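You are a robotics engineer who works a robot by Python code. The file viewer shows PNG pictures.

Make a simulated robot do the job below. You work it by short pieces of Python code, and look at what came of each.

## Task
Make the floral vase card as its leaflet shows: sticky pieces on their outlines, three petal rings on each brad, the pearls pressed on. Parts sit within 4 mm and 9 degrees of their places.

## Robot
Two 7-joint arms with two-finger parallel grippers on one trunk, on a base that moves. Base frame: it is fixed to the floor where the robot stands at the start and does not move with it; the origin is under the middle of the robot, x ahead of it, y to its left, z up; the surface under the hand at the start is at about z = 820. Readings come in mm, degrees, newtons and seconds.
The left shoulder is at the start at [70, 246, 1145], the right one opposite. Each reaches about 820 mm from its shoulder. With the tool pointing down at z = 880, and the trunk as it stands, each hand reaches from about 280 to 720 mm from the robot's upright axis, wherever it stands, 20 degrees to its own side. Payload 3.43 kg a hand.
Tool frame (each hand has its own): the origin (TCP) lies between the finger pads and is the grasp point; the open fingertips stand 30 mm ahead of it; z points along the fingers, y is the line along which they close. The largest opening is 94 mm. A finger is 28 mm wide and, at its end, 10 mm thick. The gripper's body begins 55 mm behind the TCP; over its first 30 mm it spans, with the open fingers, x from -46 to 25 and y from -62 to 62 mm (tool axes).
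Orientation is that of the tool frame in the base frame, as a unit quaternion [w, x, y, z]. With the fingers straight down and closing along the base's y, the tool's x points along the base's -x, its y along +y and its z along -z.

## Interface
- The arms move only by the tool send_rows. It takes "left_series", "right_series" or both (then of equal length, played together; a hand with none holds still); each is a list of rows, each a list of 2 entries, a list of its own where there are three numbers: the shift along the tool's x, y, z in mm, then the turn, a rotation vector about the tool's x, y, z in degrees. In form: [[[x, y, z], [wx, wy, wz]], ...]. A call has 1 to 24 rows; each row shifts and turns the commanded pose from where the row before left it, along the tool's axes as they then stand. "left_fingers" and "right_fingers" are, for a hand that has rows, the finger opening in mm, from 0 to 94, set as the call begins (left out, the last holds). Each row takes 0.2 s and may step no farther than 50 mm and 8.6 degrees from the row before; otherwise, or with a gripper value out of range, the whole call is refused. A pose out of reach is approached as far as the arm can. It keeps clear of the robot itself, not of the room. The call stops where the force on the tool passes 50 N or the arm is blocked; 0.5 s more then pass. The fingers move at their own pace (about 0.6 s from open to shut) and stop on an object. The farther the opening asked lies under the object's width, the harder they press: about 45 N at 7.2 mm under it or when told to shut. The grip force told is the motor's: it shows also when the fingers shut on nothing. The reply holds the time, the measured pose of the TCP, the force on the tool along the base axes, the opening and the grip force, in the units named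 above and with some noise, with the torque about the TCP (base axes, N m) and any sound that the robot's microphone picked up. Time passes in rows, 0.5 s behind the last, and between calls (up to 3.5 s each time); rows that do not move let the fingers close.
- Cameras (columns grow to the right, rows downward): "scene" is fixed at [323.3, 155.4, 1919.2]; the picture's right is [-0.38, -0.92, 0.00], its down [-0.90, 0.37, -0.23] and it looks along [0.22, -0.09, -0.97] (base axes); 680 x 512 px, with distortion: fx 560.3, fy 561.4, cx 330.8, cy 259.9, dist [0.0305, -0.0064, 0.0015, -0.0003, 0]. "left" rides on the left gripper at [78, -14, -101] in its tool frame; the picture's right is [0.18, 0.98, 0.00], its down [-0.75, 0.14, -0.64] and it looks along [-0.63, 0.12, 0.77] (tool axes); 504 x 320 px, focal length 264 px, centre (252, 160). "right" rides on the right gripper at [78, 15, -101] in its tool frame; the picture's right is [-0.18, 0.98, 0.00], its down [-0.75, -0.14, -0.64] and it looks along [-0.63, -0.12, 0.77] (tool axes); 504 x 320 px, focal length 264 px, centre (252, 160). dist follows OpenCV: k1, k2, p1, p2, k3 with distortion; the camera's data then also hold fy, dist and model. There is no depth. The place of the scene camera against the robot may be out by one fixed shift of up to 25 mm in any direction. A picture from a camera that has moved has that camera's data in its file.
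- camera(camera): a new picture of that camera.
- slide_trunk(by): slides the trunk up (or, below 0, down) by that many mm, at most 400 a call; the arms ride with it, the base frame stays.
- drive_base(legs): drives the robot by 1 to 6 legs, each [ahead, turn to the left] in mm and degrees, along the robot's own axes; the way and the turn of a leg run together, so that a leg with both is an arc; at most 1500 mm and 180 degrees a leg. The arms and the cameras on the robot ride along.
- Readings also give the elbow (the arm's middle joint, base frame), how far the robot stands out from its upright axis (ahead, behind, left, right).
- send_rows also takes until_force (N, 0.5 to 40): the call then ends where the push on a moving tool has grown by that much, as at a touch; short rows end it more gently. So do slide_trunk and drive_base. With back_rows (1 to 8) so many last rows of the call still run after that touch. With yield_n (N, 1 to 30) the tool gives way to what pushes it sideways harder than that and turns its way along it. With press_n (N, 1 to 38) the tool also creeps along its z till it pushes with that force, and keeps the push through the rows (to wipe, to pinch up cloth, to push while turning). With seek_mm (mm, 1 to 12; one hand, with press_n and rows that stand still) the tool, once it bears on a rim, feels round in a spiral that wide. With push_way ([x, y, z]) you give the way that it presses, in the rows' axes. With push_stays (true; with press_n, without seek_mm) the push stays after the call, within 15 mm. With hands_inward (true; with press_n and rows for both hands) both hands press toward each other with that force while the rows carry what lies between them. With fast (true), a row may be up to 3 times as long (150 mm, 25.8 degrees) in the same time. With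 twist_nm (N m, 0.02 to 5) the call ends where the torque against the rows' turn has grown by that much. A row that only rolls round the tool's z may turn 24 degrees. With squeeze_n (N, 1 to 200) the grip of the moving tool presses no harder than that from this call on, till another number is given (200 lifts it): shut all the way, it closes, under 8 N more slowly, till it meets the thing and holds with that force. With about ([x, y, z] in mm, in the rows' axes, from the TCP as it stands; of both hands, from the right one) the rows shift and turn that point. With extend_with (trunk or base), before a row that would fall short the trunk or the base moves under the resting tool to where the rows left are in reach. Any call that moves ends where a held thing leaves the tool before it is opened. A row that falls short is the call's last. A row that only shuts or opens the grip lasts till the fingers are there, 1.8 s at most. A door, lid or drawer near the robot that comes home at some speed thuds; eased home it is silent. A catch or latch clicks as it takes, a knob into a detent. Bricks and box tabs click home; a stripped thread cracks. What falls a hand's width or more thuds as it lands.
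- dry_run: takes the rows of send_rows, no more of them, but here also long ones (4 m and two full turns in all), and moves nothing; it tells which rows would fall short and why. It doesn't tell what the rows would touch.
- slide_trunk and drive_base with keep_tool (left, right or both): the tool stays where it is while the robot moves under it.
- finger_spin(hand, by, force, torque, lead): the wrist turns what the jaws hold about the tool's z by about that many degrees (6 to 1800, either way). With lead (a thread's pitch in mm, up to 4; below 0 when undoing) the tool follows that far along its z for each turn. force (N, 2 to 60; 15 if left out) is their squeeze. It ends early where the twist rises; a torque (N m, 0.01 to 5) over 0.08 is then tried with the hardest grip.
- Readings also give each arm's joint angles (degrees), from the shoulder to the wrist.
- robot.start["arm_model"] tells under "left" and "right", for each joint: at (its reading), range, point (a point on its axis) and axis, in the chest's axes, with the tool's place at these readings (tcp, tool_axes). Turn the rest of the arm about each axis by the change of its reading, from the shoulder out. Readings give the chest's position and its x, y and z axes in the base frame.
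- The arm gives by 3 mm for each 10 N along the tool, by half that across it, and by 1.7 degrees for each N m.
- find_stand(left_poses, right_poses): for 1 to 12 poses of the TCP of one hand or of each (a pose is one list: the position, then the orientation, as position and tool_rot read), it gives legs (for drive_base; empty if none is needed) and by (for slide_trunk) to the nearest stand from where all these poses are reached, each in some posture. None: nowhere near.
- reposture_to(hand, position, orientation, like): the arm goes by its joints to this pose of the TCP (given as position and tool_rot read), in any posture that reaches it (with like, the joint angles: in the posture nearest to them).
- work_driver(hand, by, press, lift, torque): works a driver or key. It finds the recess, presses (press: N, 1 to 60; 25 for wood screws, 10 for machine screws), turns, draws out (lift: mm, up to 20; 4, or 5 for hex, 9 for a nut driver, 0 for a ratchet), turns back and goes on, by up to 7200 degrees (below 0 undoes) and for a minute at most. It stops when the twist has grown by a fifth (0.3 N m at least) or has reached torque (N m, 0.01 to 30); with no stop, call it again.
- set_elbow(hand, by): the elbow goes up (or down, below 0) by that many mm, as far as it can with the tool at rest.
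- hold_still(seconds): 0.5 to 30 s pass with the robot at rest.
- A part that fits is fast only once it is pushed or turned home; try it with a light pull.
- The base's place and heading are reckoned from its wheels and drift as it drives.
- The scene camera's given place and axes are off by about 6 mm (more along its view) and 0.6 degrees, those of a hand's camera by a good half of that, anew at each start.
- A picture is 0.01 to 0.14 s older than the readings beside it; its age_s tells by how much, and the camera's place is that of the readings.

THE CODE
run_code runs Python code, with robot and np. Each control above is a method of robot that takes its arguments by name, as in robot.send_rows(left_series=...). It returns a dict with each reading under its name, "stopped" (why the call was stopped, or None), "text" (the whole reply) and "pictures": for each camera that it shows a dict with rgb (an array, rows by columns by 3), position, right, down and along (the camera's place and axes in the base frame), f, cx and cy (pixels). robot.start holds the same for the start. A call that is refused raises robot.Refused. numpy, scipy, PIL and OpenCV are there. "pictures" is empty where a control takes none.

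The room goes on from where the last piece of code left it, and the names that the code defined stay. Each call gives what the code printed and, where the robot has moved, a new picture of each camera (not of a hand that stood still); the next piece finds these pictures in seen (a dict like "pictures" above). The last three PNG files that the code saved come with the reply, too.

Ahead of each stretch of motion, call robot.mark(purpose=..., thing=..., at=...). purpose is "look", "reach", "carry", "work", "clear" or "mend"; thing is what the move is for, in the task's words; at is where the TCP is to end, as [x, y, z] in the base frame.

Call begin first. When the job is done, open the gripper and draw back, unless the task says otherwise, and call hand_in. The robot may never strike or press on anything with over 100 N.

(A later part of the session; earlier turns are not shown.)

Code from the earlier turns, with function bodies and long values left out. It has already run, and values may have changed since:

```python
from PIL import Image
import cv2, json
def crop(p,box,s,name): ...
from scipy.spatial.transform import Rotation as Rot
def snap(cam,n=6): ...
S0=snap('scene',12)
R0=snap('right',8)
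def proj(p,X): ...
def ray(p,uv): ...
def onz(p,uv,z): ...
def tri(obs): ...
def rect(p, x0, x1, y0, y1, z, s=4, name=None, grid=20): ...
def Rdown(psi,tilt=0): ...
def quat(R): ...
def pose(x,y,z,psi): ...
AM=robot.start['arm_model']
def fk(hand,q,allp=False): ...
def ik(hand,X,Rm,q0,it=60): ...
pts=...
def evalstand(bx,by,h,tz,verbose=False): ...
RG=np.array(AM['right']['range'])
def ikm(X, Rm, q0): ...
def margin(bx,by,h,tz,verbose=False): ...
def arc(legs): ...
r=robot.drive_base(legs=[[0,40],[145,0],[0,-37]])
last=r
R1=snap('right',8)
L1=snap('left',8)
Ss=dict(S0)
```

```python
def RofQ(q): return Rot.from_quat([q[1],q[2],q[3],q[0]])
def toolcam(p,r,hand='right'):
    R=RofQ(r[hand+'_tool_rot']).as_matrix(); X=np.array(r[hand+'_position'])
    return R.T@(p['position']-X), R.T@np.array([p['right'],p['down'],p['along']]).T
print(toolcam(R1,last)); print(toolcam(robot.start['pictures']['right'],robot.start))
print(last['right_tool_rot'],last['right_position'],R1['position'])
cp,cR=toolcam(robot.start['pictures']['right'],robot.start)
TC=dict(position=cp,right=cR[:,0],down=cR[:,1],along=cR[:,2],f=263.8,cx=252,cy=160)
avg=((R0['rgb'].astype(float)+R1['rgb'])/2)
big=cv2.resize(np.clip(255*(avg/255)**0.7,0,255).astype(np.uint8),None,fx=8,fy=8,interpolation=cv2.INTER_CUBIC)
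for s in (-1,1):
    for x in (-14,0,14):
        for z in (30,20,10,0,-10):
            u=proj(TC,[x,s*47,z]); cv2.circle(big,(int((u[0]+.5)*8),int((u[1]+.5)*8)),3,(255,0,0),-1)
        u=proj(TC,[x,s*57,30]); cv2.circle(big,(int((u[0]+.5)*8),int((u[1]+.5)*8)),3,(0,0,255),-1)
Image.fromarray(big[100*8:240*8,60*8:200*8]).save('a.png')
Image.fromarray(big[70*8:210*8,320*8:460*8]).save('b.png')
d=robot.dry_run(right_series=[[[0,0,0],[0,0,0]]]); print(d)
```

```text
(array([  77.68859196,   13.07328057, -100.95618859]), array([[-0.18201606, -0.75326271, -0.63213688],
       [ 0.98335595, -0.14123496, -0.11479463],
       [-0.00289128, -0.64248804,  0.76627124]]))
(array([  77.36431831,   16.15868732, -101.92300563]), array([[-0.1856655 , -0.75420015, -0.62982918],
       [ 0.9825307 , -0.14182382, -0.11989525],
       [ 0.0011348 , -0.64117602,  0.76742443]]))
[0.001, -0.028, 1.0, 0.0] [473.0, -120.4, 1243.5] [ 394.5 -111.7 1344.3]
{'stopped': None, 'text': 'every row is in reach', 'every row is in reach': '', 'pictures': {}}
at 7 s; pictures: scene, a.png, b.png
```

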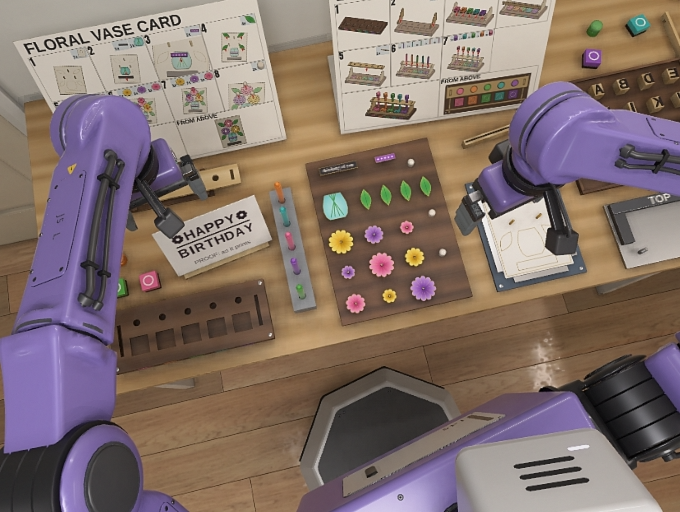

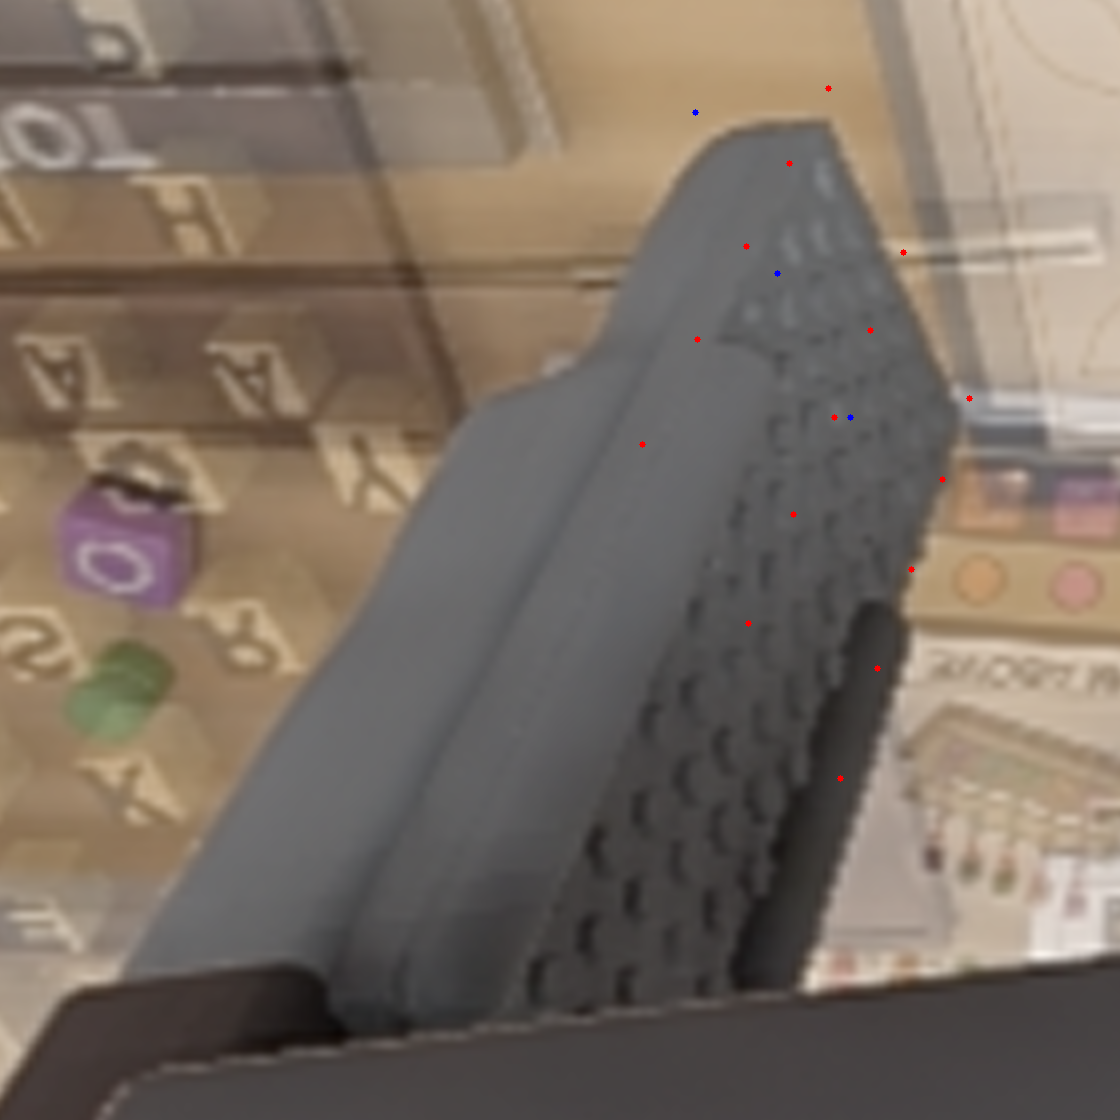

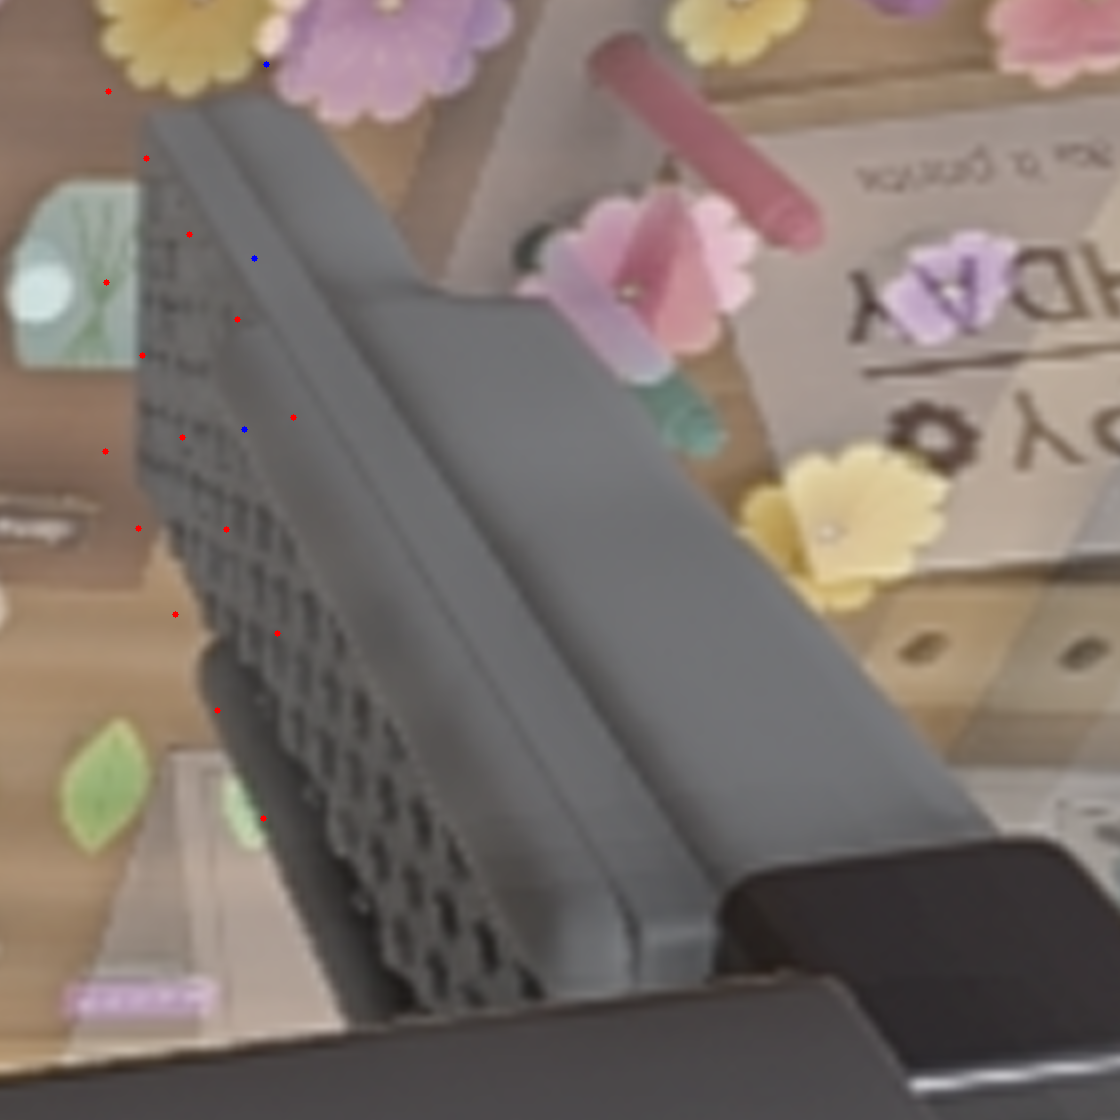

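```python
CP0=np.array([78,15,-101.]); 
cR0=np.array([[-0.1838,0.983,0.0],[-0.7535,-0.1410,-0.6420],[-0.6311,-0.1180,0.7667]]).T
u_,s_,vt_=np.linalg.svd(cR0); cR0=u_@vt_
def camat(X,R,cp=None,cR=None,rgb=None):
    cp=CAL['cp'] if cp is None else cp; cR=CAL['cR'] if cR is None else cR
    M=R.as_matrix()@cR
    return dict(position=np.array(X)+R.apply(cp),right=M[:,0],down=M[:,1],along=M[:,2],f=CAL['f'],cx=CAL['cx'],cy=CAL['cy'],rgb=rgb)
CAL=dict(cp=CP0.copy(),cR=cR0.copy(),f=263.8,cx=251.5,cy=159.5)
LF=np.array([[893,198,830],[885,145,830],[937,137,880],[945,190,880.]])
for X,psi in [((740,-5,980),-9),((740,0,960),-3),((750,0,950),-5),((745,5,950),0),((755,-5,930),-5),((720,0,960),0)]:
    c=camat(X,Rdown(psi)); print(X,psi,np.round(proj(c,LF)).tolist(),np.round(proj(c,[[765,-10,835],[750,-112,835]])).tolist())
rect(R1,440,800,-420,120,834,2.5,'a.png',50);
```

```text
(740, -5, 980) -9 [[470.0, 122.0], [419.0, 129.0], [431.0, 193.0], [483.0, 187.0]] [[255.0, 79.0], [155.0, 98.0]]
(740, 0, 960) -3 [[456.0, 151.0], [407.0, 155.0], [413.0, 220.0], [464.0, 217.0]] [[247.0, 90.0], [137.0, 99.0]]
(750, 0, 950) -5 [[471.0, 144.0], [418.0, 149.0], [426.0, 218.0], [481.0, 214.0]] [[245.0, 85.0], [130.0, 98.0]]
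(745, 5, 950) 0 [[448.0, 163.0], [399.0, 164.0], [402.0, 230.0], [452.0, 229.0]] [[238.0, 90.0], [122.0, 95.0]]
(755, -5, 930) -5 [[491.0, 151.0], [433.0, 156.0], [443.0, 231.0], [503.0, 227.0]] [[248.0, 88.0], [124.0, 103.0]]
(720, 0, 960) 0 [[441.0, 172.0], [396.0, 173.0], [399.0, 235.0], [446.0, 234.0]] [[249.0, 109.0], [143.0, 112.0]]
at 7 s; pictures: a.png
```

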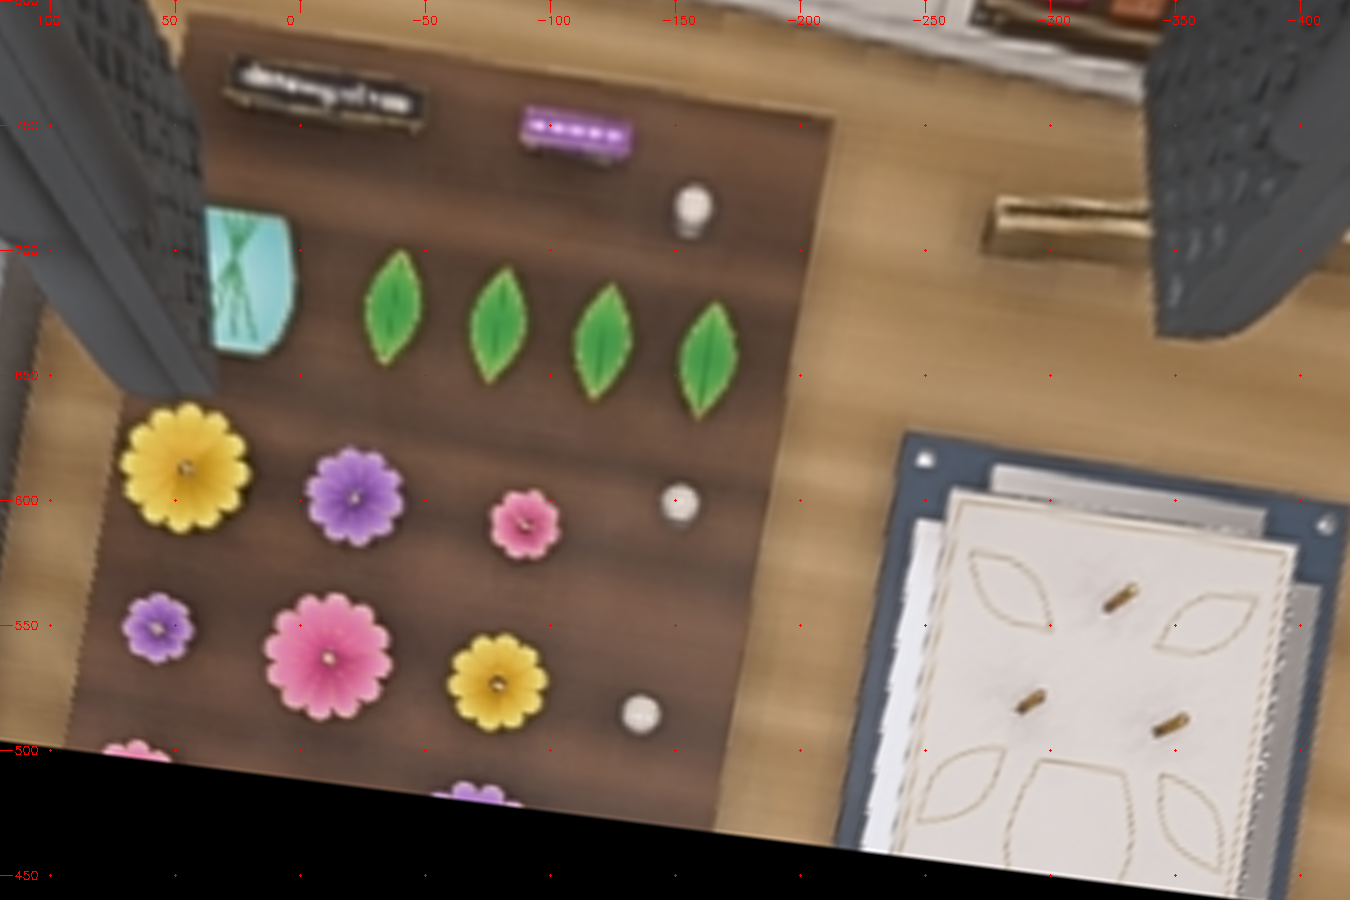

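```python
LOG=[]; VIEWS=[]
class C: pass
C.X=np.array([472.9,-121.2,1243.3]); C.R=Rdown(3.2); C.w=94; C.known=True
def fkX(r):
    T,Rt=fk('right',r['right_joint angles']); A=np.array(r['chest axes']).T
    return np.array(r['chest position'])+A@T, Rot.from_matrix(A@Rt)
def yaw(R): 
    m=R.as_matrix(); return np.degrees(np.arctan2(-m[1,0],-m[0,0]))
def rows_from(poses):
    rows=[]; X,R=C.X,C.R
    for Xn,Rn in poses:
        rows.append([[float(v) for v in R.inv().apply(Xn-X)],[float(v) for v in (R.inv()*Rn).as_rotvec(degrees=True)]]); X,R=Xn,Rn
    return rows
def plan(wps,vmax=44,wmax=8.0,acc=16,rc=25,vend=None):
    # wps: (x,y,z,psi) ; smooth path, corners rounded, eased in and out
    P=[np.r_[C.X,yaw(C.R)]]+[np.array(w,float) for w in wps]
    k=vmax/wmax; W=np.array([1,1,1,k])
    def dist(a,b): d=(b-a)*W; return max(np.linalg.norm(d[:3]),abs(d[3]))
    D=[P[0]]
    for i in range(1,len(P)-1):
        a,b,c=P[i-1],P[i],P[i+1]; la,lc=dist(a,b),dist(b,c)
        if la<1e-6 or lc<1e-6: continue
        p0=b+(a-b)*min(rc/la,.5); p2=b+(c-b)*min(rc/lc,.5)
        for t in np.linspace(0,1,12): D.append((1-t)**2*p0+2*t*(1-t)*b+t*t*p2)
    D.append(P[-1]); D=np.array(D)
    s=np.r_[0,np.cumsum([dist(D[i],D[i+1])+1e-9 for i in range(len(D)-1)])]; L=s[-1]
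    for n in range(1,60):
        i=np.arange(n); v=np.minimum(vmax,np.minimum(acc*(i+.6),acc*(n-i-.4)))
        if v.sum()>=L: break
    ss=np.cumsum(v)/v.sum()*L
    Q=np.array([np.interp(ss,s,D[:,j]) for j in range(4)]).T
    return [(q[:3],Rdown(q[3])) for q in Q]
def send(poses,fingers=None,still=0,quiet=False,**kw):
    global last
    poses=list(poses)
    if not poses: poses=[(C.X,C.R)]; still=max(0,still-1)
    poses=poses+[poses[-1]]*still
    assert len(poses)<=24,len(poses)
    rows=rows_from(poses)
    if fingers is not None: kw['right_fingers']=float(fingers); C.w=fingers
    r=robot.send_rows(right_series=rows,**kw); last=r
    Xm=np.array(r['right_position'])
    if r['stopped'] or 'press_n' in kw:
        C.X=Xm.copy(); C.R=poses[-1][1]; C.known=False
    else:
        C.X,C.R=np.array(poses[-1][0]),poses[-1][1]
    LOG.append(dict(r={k:v for k,v in r.items() if k!='pictures'},X=C.X.copy(),R=C.R,known=C.known))
    if not quiet:
        Rm=RofQ(r['right_tool_rot'])
        print(f"t {r['t']} n={len(rows)} stop={r['stopped']} cmd {np.round(poses[-1][0],1)} meas {Xm} dR {np.round((Rm*C.R.inv()).as_rotvec(degrees=True),2)} F {r['right_force']} T {r['right_torque']} w {r['right_gripper_width']} grip {r['right_finger_force']} q {r['right_joint angles']}")
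        extra=[k for k in r if k not in robot.start and k!='pictures']
        for k in extra: print('  ',k,r[k])
    return r
def go(wps,fingers=None,still=0,pk={},**kw): return send(plan(wps,**pk),fingers,still,**kw)
def view(name,n=6):
    p=snap('right',n); M=np.array([p['right'],p['down'],p['along']]).T
    Rc=Rot.from_matrix(M@cR0.T); Xc=p['position']-Rc.apply(CP0)
    v=dict(name=name,rgb=p['rgb'],Xc=Xc,Rc=Rc,Xm=np.array(last['right_position']),Rm=RofQ(last['right_tool_rot']),Xcmd=C.X.copy(),Rcmd=C.R,w=last['right_gripper_width'],known=C.known,last=LOG[-1]['r'] if LOG else None)
    VIEWS.append(v); print('view',len(VIEWS)-1,name,'Xc',np.round(Xc,1),'dR',np.round((Rc*C.R.inv()).as_rotvec(degrees=True),2)); return v
view('after drive')
P1=plan([(600,-68,1120,-3)]); print(len(P1),robot.dry_run(right_series=rows_from(P1+[(np.array([750,-7,995.]),Rdown(-9)),(np.array([763,-9,860.]),Rdown(-9))]))['text'])
robot.mark(purpose='reach',thing='greeting strip',at=[750,-7,995])
send(P1); view('way1')
go([(750,-7,995,-9)]); v=view('way2',10)
crop(VIEWS[1]['rgb'],(0,0,504,220),3,'a.png')
crop(VIEWS[2]['rgb'],(0,0,504,220),3,'b.png')
crop(VIEWS[2]['rgb'],(404,85,504,185),12,'c.png')
```

```text
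view 0 after drive Xc [ 473.5 -121.9 1243.5] dR [ 0.16 -0.17  0.12]
7 every row is in reach
t 9.2 n=7 stop=None cmd [ 600.  -68. 1120.] meas [ 598.8  -68.5 1119.8] dR [-0.01 -0.23  0.25] F [0.3, 0.6, -0.4] T [0.06, 0.02, 0.02] w 94.0 grip 0.1 q [134.1, 40.9, 48.3, 106.8, -35.7, -87.1, 81.0]
   right joints allow a turn about the tool's z of [150.0, -300.0]
view 1 way1 Xc [ 600.1  -67.5 1118.8] dR [ 0.11 -0.16  0.12]
t 11.2 n=8 stop=None cmd [750.  -7. 995.] meas [749.2  -6.4 996.1] dR [0.01 0.11 0.05] F [0.3, 0.5, -0.1] T [-0.01, 0.03, 0.03] w 94.0 grip 0.1 q [102.8, 12.6, 51.3, 55.9, -34.1, -82.4, 68.7]
   right joints allow a turn about the tool's z of [130.0, -250.0]
view 2 way2 Xc [748.6  -4.6 995.5] dR [-0.08  0.18  0.05]
at 11 s; pictures: scene, right, a.png, b.png, c.png
```

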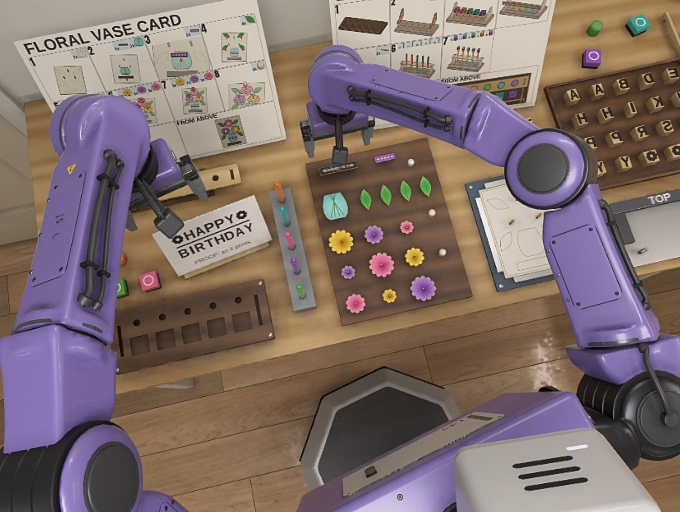

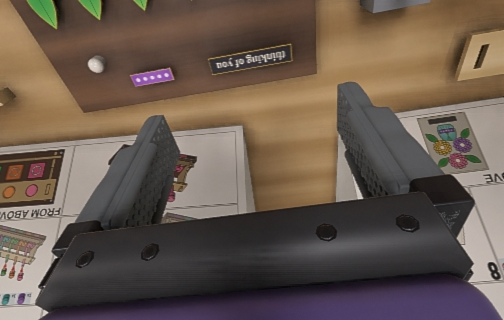

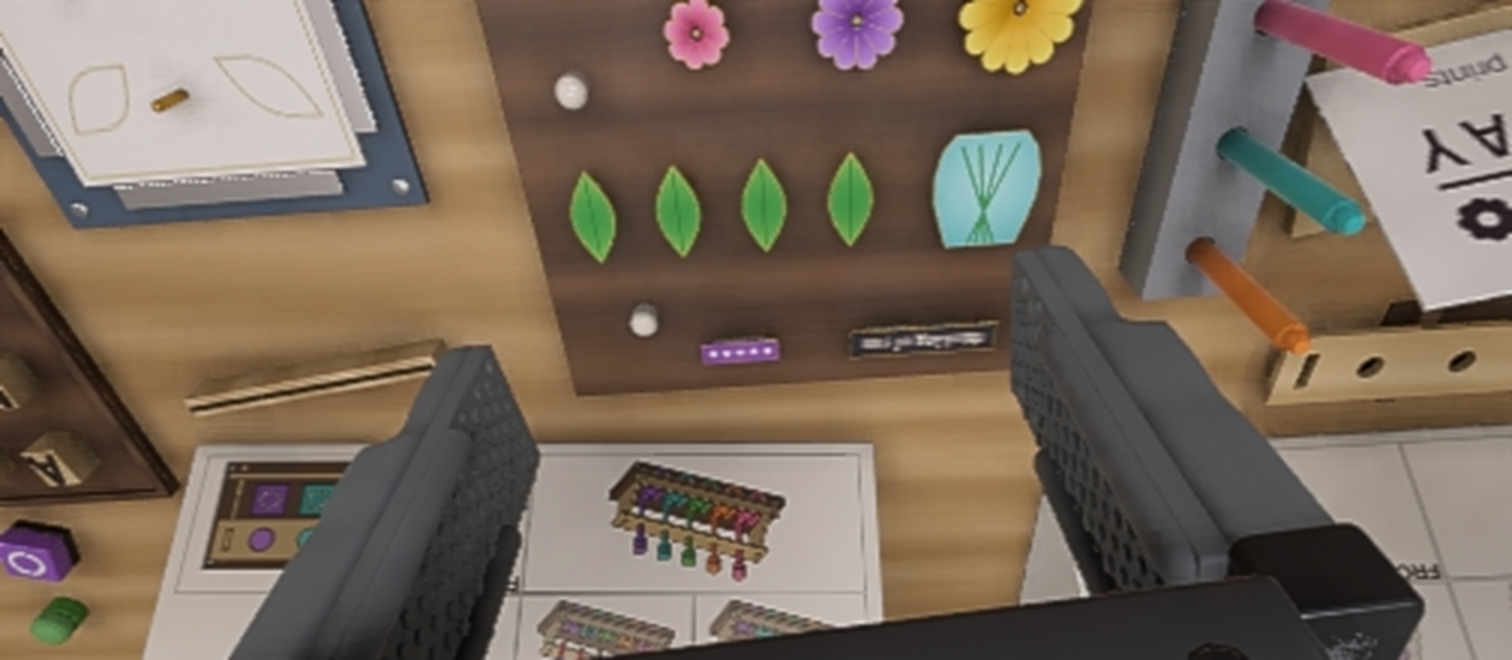

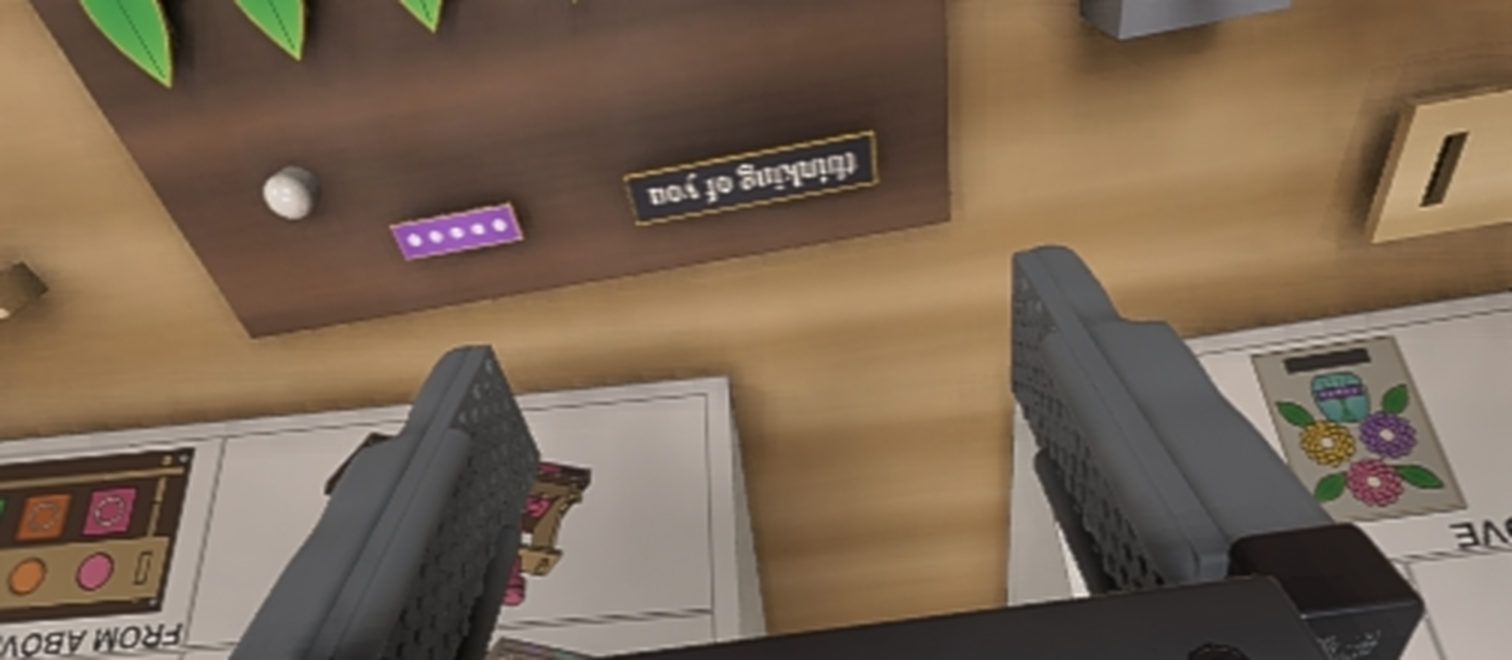

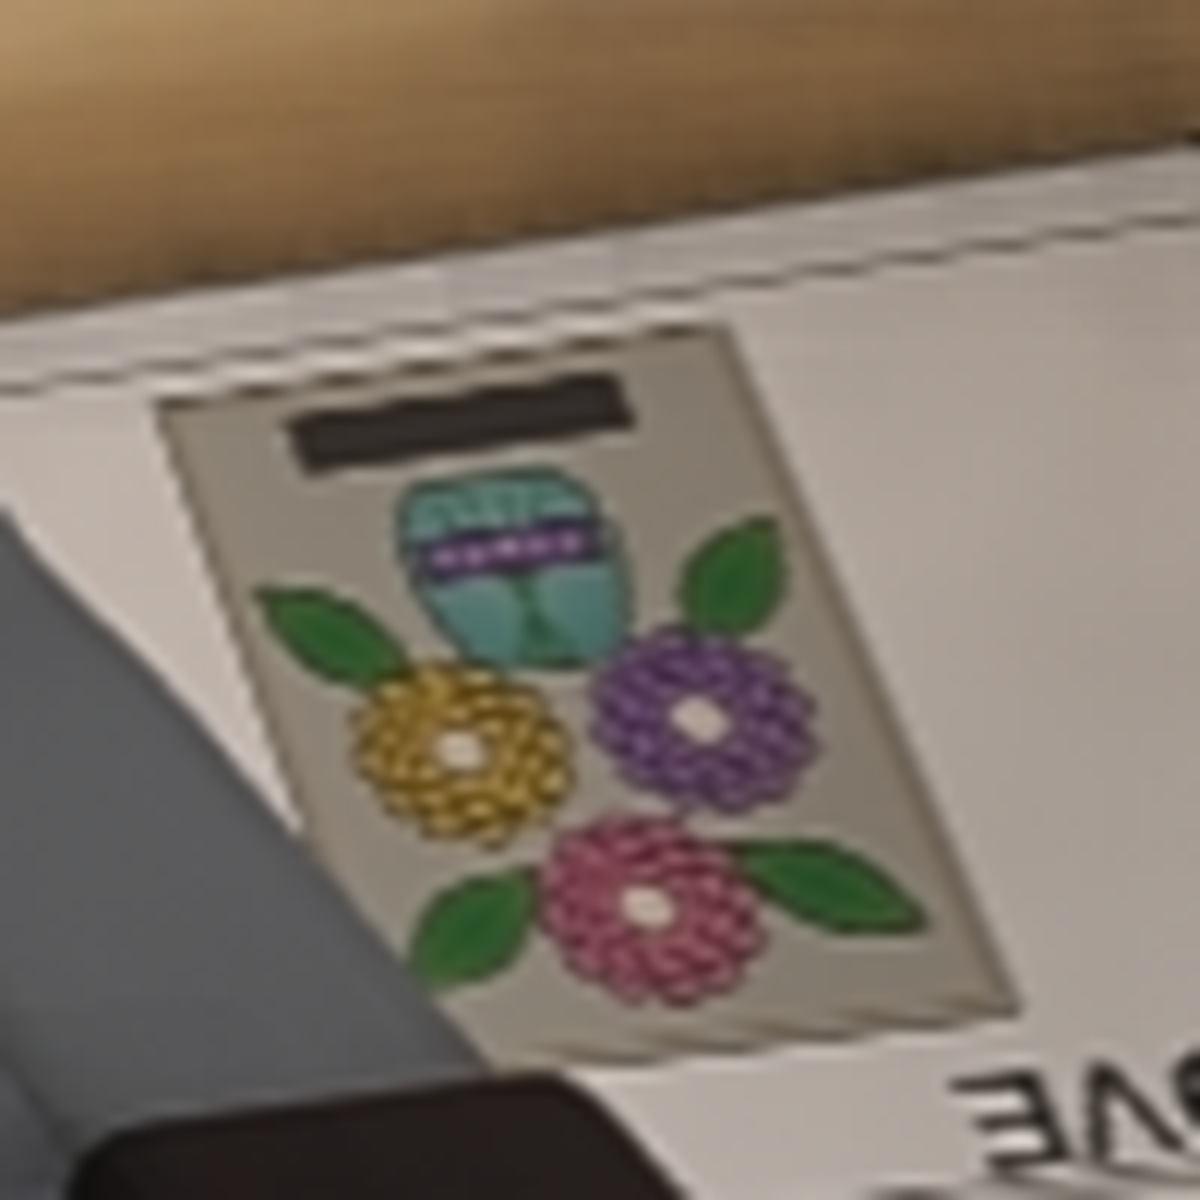

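```python
v=VIEWS[2]
def c2p(pts,box,s): return (np.array(pts,float))/s+np.array(box[:2])-.5
src=c2p([(157,402),(728,323),(1020,1010),(462,750),(699,718),(648,906)],(404,85),12)
# card coords: u up (from centre), v to the left
def cardimg(H,rgb,s=6):
    U,V=np.meshgrid(100-(np.arange(200*s)+.5)/s,80-(np.arange(160*s)+.5)/s,indexing='ij')
    q=np.stack([U,V,np.ones_like(U)],-1)@H.T; q=(q[...,:2]/q[...,2:]).astype(np.float32)
    return cv2.remap(rgb,q[...,0],q[...,1],cv2.INTER_CUBIC)
dst=np.array([(-95,-70),(-95,70),(95,70),(14,-28.5),(14,28.5),(61,0)],float)
H,_=cv2.findHomography(dst,src); print(cv2.perspectiveTransform(dst[None],H)[0]-src)
LEAF_H=H
im=cardimg(H,v['rgb']); Image.fromarray(im).save('a.png')
# true card, rectified in the table's axes
def rectT(p,c,psi,hu,hv,z,s=6):
    U,V=np.meshgrid(hu-(np.arange(int(2*hu*s))+.5)/s,hv-(np.arange(int(2*hv*s))+.5)/s,indexing='ij')
    a=np.radians(psi); P=np.stack([c[0]+U*np.cos(a)-V*np.sin(a),c[1]+U*np.sin(a)+V*np.cos(a),np.full_like(U,z)],-1)
    uv=proj(p,P).astype(np.float32); h,w=p['rgb'].shape[:2]
    return cv2.remap(p['rgb'],uv[...,0],uv[...,1],cv2.INTER_CUBIC),P,(uv[...,0]>0)&(uv[...,0]<w-1)&(uv[...,1]>0)&(uv[...,1]<h-1)
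Image.fromarray(rectT(R0,(502,-318),-9.3,100,80,828)[0]).save('b.png')
crop(v['rgb'],(70,30,310,100),6,'c.png')
```

```text
[[ 0.10612539 -0.01853902]
 [-0.1561318  -0.06279199]
 [-0.01789103 -0.13187523]
 [-0.25277705 -0.1479641 ]
 [ 0.41015956  0.30309332]
 [-0.08948508  0.05807449]]
at 11 s; pictures: a.png, b.png, c.png
```

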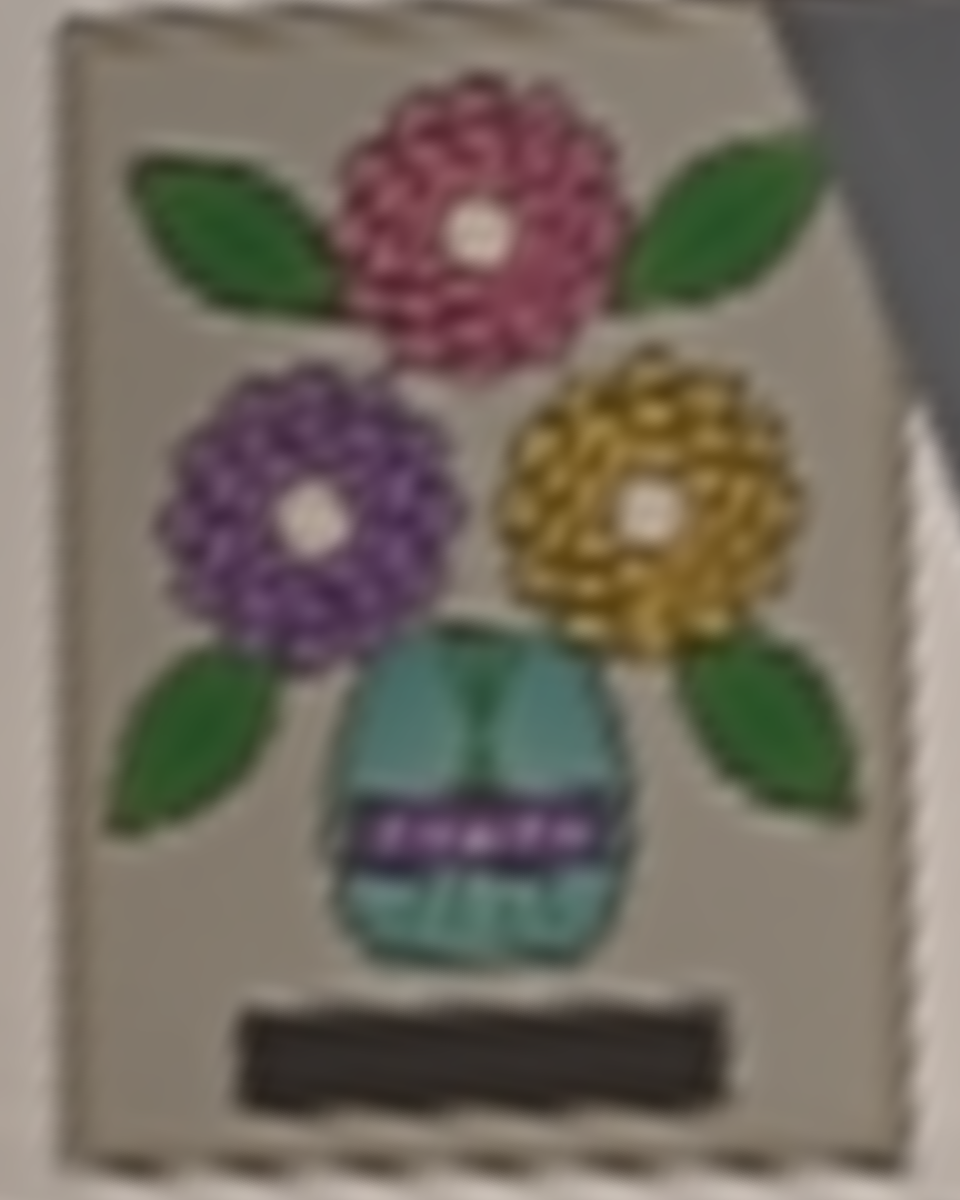

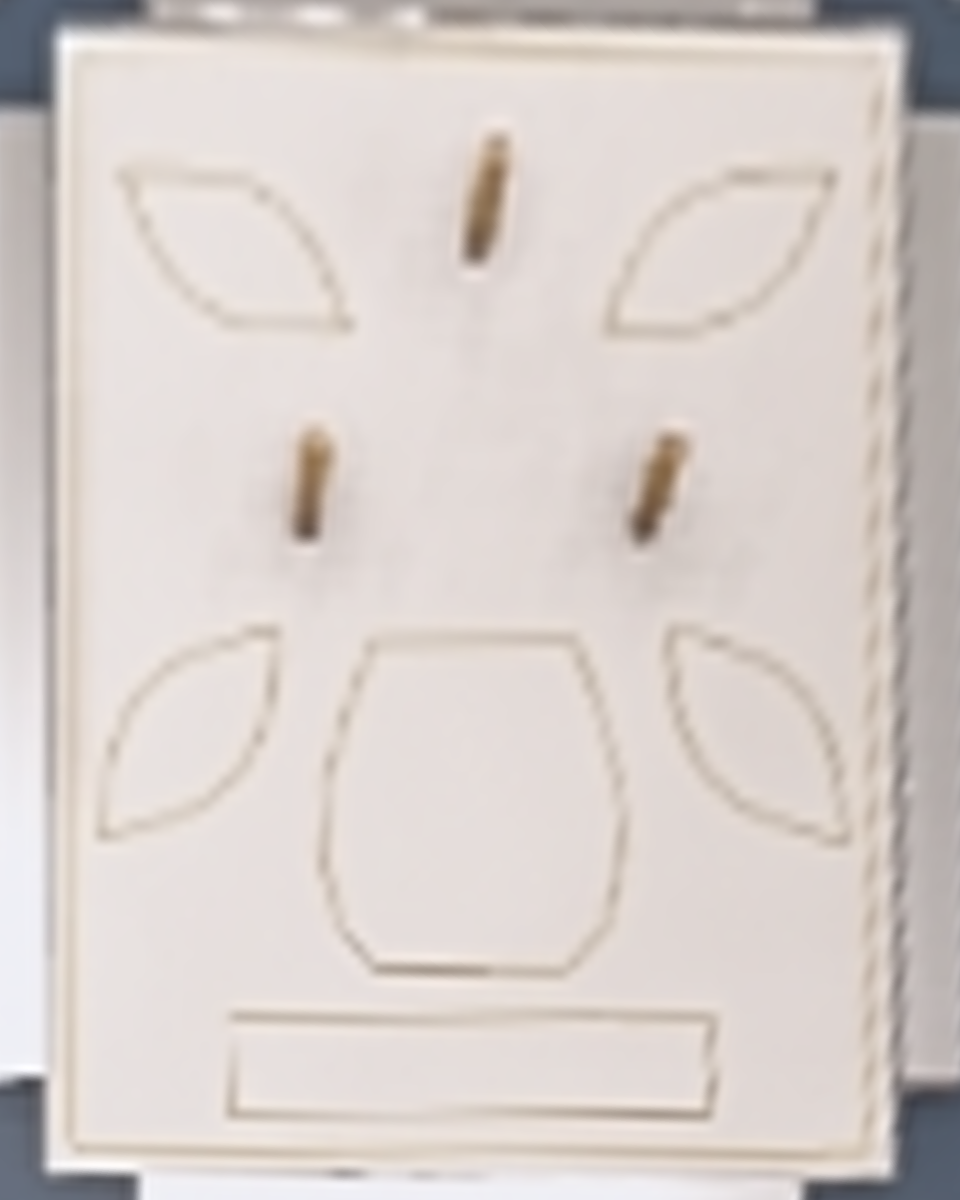

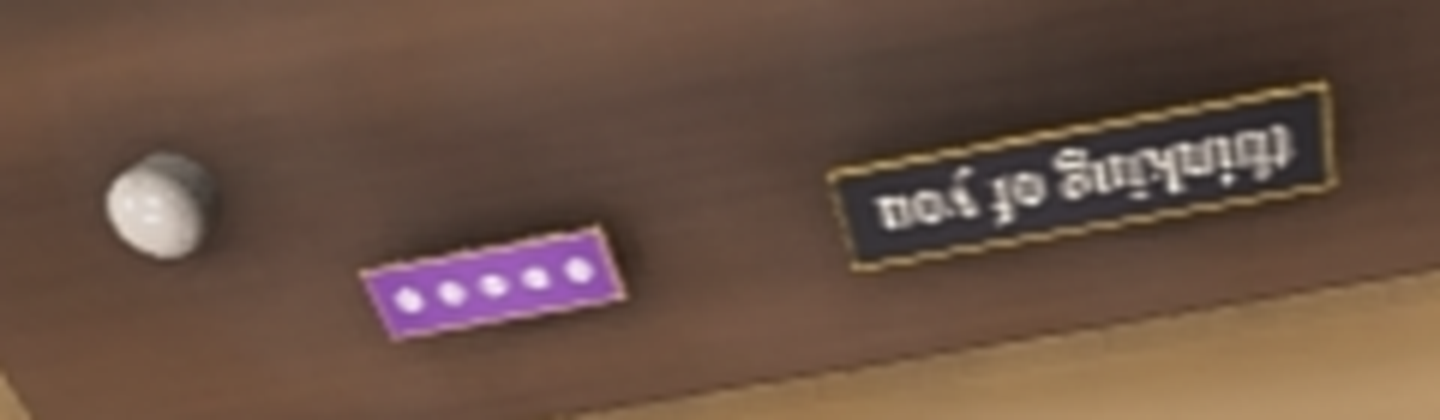

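```python
from scipy import ndimage as ndi
PS=-9.3
PART=dict(strip=[763,-9,836],band=[747,-110,836],vase=[688,28,836],leaf1=[677,-37,836],leaf2=[670,-79,836],leaf3=[663,-121,836],leaf4=[656,-163,836],
 yL=[613,46,836],pM=[601,-22,836],kS=[590,-90,836],pS=[549,57,836],kL=[538,-11,836],yM=[527,-79,836],kM=[485,68,836],yS=[474,0,836],pL=[463,-68,836],
 pearl1=[514,-136,838],pearl2=[598,-152,838],pearl3=[716,-157,838])
PART={k:np.array(x,float) for k,x in PART.items()}
def half(k):
    if k=='strip': return 16,48
    if k=='band': return 14,30
    if k=='vase': return 36,34
    if k.startswith('leaf'): return 30,18
    if k.startswith('pearl'): return 15,15
    return {'L':(33,33),'M':(28,28),'S':(22,22)}[k[1]]
def score(k,im):
    f=im.astype(float); r,g,b=f[...,0],f[...,1],f[...,2]
    if k.startswith('leaf') or k=='vase' or k.startswith('pearl') or k[0]=='y': return g
    if k=='band' or k[0]=='p': return b
    if k[0]=='k': return (r+b)/2
def segment(k,p,X,s=5,psi=None,fm=None):
    hu,hv=half(k); im,P,ok=rectT(p,X,PS if psi is None else psi,hu,hv,X[2],s)
    if k=='strip':
        f=im.astype(float); sc=(f[...,0]+f[...,1])/2-f[...,2]; sc=ndi.gaussian_filter(sc,1)
        m=sc<np.percentile(sc,15)+5
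        return None
    sc=score(k,im); h,w=sc.shape
    bd=np.r_[sc[:3].ravel(),sc[-3:].ravel(),sc[:,:3].ravel(),sc[:,-3:].ravel()]
    bg=np.median(bd); fg=np.percentile(sc,88 if not k.startswith('pearl') else 95)
    m=ndi.binary_fill_holes(sc>bg+.42*(fg-bg)); lab,n=ndi.label(m)
    if n==0: return None
    l=lab[h//2,w//2]
    if l==0: return None
    m=lab==l; d=ndi.binary_dilation(m,iterations=4)
    if (d&~ok).any() or d[0].any() or d[-1].any() or d[:,0].any() or d[:,-1].any(): return None
    if fm is not None:
        uv=np.round(proj(p,P[d])).astype(int)
        if fm[uv[:,1],uv[:,0]].any(): return None
    Q=P[m]; c=Q.mean(0); cov=np.cov(Q[:,:2].T); ev,evec=np.linalg.eigh(cov)
    return dict(c=c,uv=proj(p,c),area=m.sum()/s/s,ang=np.degrees(np.arctan(evec[1,1]/evec[0,1])),ext=(np.ptp(np.where(m)[0])/s,np.ptp(np.where(m)[1])/s),im=im,m=m)
def fingermask(w):
    m=np.zeros((320,504),np.uint8); tc=dict(position=CAL['cp'],right=CAL['cR'][:,0],down=CAL['cR'][:,1],along=CAL['cR'][:,2],f=CAL['f'],cx=CAL['cx'],cy=CAL['cy'])
    for s in (-1,1):
        for z0,z1,t in ((31,5,11),(8,-50,21)):
            pts_=np.array([[x,s*y,z] for x in (-15.5,15.5) for y in (w/2-1.5,w/2+t) for z in (z0,z1)])
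            cv2.fillConvexPoly(m,cv2.convexHull(np.round(proj(tc,pts_)).astype(np.int32)),1)
    cv2.fillConvexPoly(m,np.array([[30,238],[480,178],[504,320],[0,320]],np.int32),1)
    return m>0
def vpose(v):
    if 'X' in v: return v['X'],v['R']
    return (v['Xc']+v['Xm'])/2,Rot.concatenate([v['Rc'],v['Rm']]).mean()
def vcam(v): X,R=vpose(v); return camat(X,R,rgb=v['rgb'])
def asview(p,name,r):
    M=np.array([p['right'],p['down'],p['along']]).T
    Rc=Rot.from_matrix(M@cR0.T); Xc=p['position']-Rc.apply(CP0)
    return dict(name=name,rgb=p['rgb'],Xc=Xc,Rc=Rc,Xm=np.array(r['right_position']),Rm=RofQ(r['right_tool_rot']),w=94)
V0=asview(R0,'start',robot.start)
for i,v in enumerate([V0]+VIEWS):
    p=vcam(v); fm=fingermask(v['w'])
    for k,X in PART.items():
        o=segment(k,p,X,fm=fm)
        if o: print(i-1,k,np.round(o['c'],1),round(o['area']),round(o['ang'],1),o['ext'])
```

```text
-1 leaf3 [ 664.7 -121.1  836. ] 705 -8.8 (np.float64(46.4), np.float64(22.0))
-1 leaf4 [ 657.9 -162.8  836. ] 700 -8.8 (np.float64(46.4), np.float64(22.4))
-1 pS [551.2  56.5 836. ] 579 46.5 (np.float64(27.8), np.float64(28.8))
-1 kM [487.4  67.2 836. ] 1091 37.9 (np.float64(39.0), np.float64(38.0))
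-1 yS [ 4.76e+02 -4.00e-01  8.36e+02] 571 34.3 (np.float64(27.0), np.float64(27.0))
-1 pearl1 [ 515.  -137.1  838. ] 159 12.9 (np.float64(14.4), np.float64(13.8))
-1 pearl2 [ 598.4 -152.3  838. ] 166 10.7 (np.float64(15.0), np.float64(13.4))
-1 pearl3 [ 716.7 -157.9  838. ] 184 9.3 (np.float64(16.2), np.float64(14.2))
0 band [ 746.6 -109.5  836. ] 599 80.4 (np.float64(15.0), np.float64(43.4))
0 leaf1 [676.8 -36.5 836. ] 698 -9.4 (np.float64(45.8), np.float64(22.8))
0 leaf2 [669.7 -78.3 836. ] 688 -9.2 (np.float64(45.8), np.float64(22.4))
0 leaf3 [ 663.  -120.1  836. ] 693 -9.6 (np.float64(46.2), np.float64(22.6))
0 leaf4 [ 656.  -162.1  836. ] 689 -9.8 (np.float64(46.2), np.float64(22.0))
0 pM [601.3 -21.3 836. ] 1114 42.2 (np.float64(38.4), np.float64(39.2))
0 kS [590.1 -89.2 836. ] 572 85.1 (np.float64(27.8), np.float64(27.8))
0 pS [548.7  57.2 836. ] 575 51.7 (np.float64(27.8), np.float64(28.2))
0 kL [537.4 -10.6 836. ] 1876 75.9 (np.float64(50.8), np.float64(51.4))
0 yM [527.  -78.2 836. ] 1091 80.2 (np.float64(38.8), np.float64(38.8))
0 pearl1 [ 514.  -135.4  838. ] 154 79.3 (np.float64(13.8), np.float64(13.8))
0 pearl2 [ 597.8 -151.   838. ] 151 48.5 (np.float64(13.4), np.float64(13.8))
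0 pearl3 [ 715.8 -156.3  838. ] 165 -7.4 (np.float64(16.0), np.float64(13.4))
1 band [ 744.  -110.4  836. ] 587 81.3 (np.float64(14.4), np.float64(43.4))
1 leaf1 [674.  -37.4 836. ] 671 -9.3 (np.float64(46.0), np.float64(22.2))
1 leaf2 [667.2 -79.2 836. ] 667 -9.6 (np.float64(46.2), np.float64(21.8))
1 leaf3 [ 660.3 -121.1  836. ] 667 -9.7 (np.float64(45.8), np.float64(21.6))
1 leaf4 [ 653.3 -163.   836. ] 674 -10.1 (np.float64(46.2), np.float64(21.8))
1 pearl2 [ 595.7 -151.2  838. ] 148 -63.0 (np.float64(13.4), np.float64(13.6))
1 pearl3 [ 713.7 -156.9  838. ] 159 -19.9 (np.float64(14.2), np.float64(13.6))
2 band [ 741.9 -111.   836. ] 541 80.6 (np.float64(12.8), np.float64(43.2))
2 pearl3 [ 712.3 -156.2  838. ] 155 -52.9 (np.float64(14.0), np.float64(14.0))
at 11 s; pictures: none, as the robot has not moved
```

```python
from scipy.optimize import minimize
def samp(img,uv): return ndi.map_coordinates(img,[uv[...,1],uv[...,0]],order=3,mode='nearest',prefilter=False)
def rot2(a): a=np.radians(a); return np.array([[np.cos(a),-np.sin(a)],[np.sin(a),np.cos(a)]])
def rectpoly(a,b,n=60):
    t=np.linspace(-.92,.92,n); t2=np.linspace(-.8,.8,max(8,n//3))
    return np.r_[np.c_[np.full(n,a),t*b],np.c_[np.full(n,-a),t*b],np.c_[t2*a,np.full(len(t2),b)],np.c_[t2*a,np.full(len(t2),-b)]]
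def fit_strip(p,X):
    f=p['rgb'].astype(float); sc=ndi.gaussian_filter((f[...,0]+f[...,1])/2-.5*f[...,2],.4)
    def cost(x):
        q=rectpoly(x[3],x[4])@rot2(x[2]).T+x[:2]
        return -samp(sc,proj(p,np.c_[q,np.full(len(q),X[2])])).mean()
    best=min(((cost(np.array([X[0]+dx,X[1]+dy,PS,8,39.5])),dx,dy) for dx in np.arange(-6,6.1,.5) for dy in np.arange(-4,4.1,.5)))
    x0=np.array([X[0]+best[1],X[1]+best[2],PS,8,39.5])
    o=minimize(cost,x0,method='Nelder-Mead',options=dict(initial_simplex=np.r_[x0[None],x0+.5*np.eye(5)],xatol=.01,fatol=.001))
    c=np.r_[o.x[:2],X[2]]; return dict(c=c,uv=proj(p,c),x=o.x)
for i in (1,2): print(fit_strip(vcam(VIEWS[i]),PART['strip']-[3,0,0])['x'])
OBS={}   # (view id, name) -> (uv, sigma)
ALL=lambda: dict([(-1,V0)]+list(enumerate(VIEWS)))
def detect(i,names,verbose=False):
    v=ALL()[i]; p=vcam(v); fm=fingermask(v['w'])
    for k in names:
        if k=='strip':
            o=fit_strip(p,PART[k])
        else: o=segment(k,p,PART[k],fm=fm)
        if o:
            OBS[(i,k)]=(o['uv'],.6 if k.startswith('pearl') else .3)
            if verbose: print(i,k,np.round(o['c'],1),np.round(o['c']-PART[k],1)[:2],[np.round(o[a],1) for a in ('area','ang','ext','x') if a in o])
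PART['strip'][0]-=3
PART['vase']=np.array([685,27,836.])
for i in (-1,0,1,2): detect(i,[k for k in PART if k!='strip' or i in (1,2)])
# scene picture
SOBS={}
Ss=dict(S0); Ss['position']=S0['position']+[17,23,0]
for k in PART:
    X=onz(S0,proj(Ss,PART[k]),836); 
    o=segment(k,Ss,PART[k]) if k!='strip' else None
    if o: SOBS[k]=o['uv']; print(k,np.round(o['c']-PART[k],1))
FING=[([14,-47,30],(163.0,114.75)),([-14,-47,30],(179.75,152.6)),([14,47,30],(337.0,83.9)),([-14,47,30],(336.5,129.25))]
print(sorted(OBS))
```

```text
[784.09970464 -14.11070289  -7.68562314  23.94291311  31.21312817]
[758.7407099  -10.80681115  -9.46823794   7.99053905  40.5103038 ]
vase [-3.3  1.3  0. ]
leaf1 [-5.6  1.4  0. ]
leaf2 [-5.8  1.8  0. ]
leaf3 [-5.7  2.5  0. ]
leaf4 [-5.6  3.1  0. ]
yL [-4.7 -0.1  0. ]
pM [-4.1  0.9  0. ]
kS [-4.5  1.8  0. ]
pS [-3.7 -0.1  0. ]
kL [-4.1  0.8  0. ]
yM [-3.6  1.8  0. ]
kM [-2.5 -0.2  0. ]
yS [-3.1  0.7  0. ]
pL [-3.6  1.5  0. ]
pearl1 [-3.4  3.5  0. ]
pearl2 [-4.6  4.1  0. ]
[(-1, 'kM'), (-1, 'leaf3'), (-1, 'leaf4'), (-1, 'pS'), (-1, 'pearl1'), (-1, 'pearl2'), (-1, 'pearl3'), (-1, 'yS'), (0, 'band'), (0, 'kL'), (0, 'kS'), (0, 'leaf1'), (0, 'leaf2'), (0, 'leaf3'), (0, 'leaf4'), (0, 'pM'), (0, 'pS'), (0, 'pearl1'), (0, 'pearl2'), (0, 'pearl3'), (0, 'yM'), (1, 'band'), (1, 'leaf1'), (1, 'leaf2'), (1, 'leaf3'), (1, 'leaf4'), (1, 'pearl2'), (1, 'pearl3'), (1, 'strip'), (2, 'band'), (2, 'pearl3'), (2, 'strip')]
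at 11 s; pictures: none, as the robot has not moved
```

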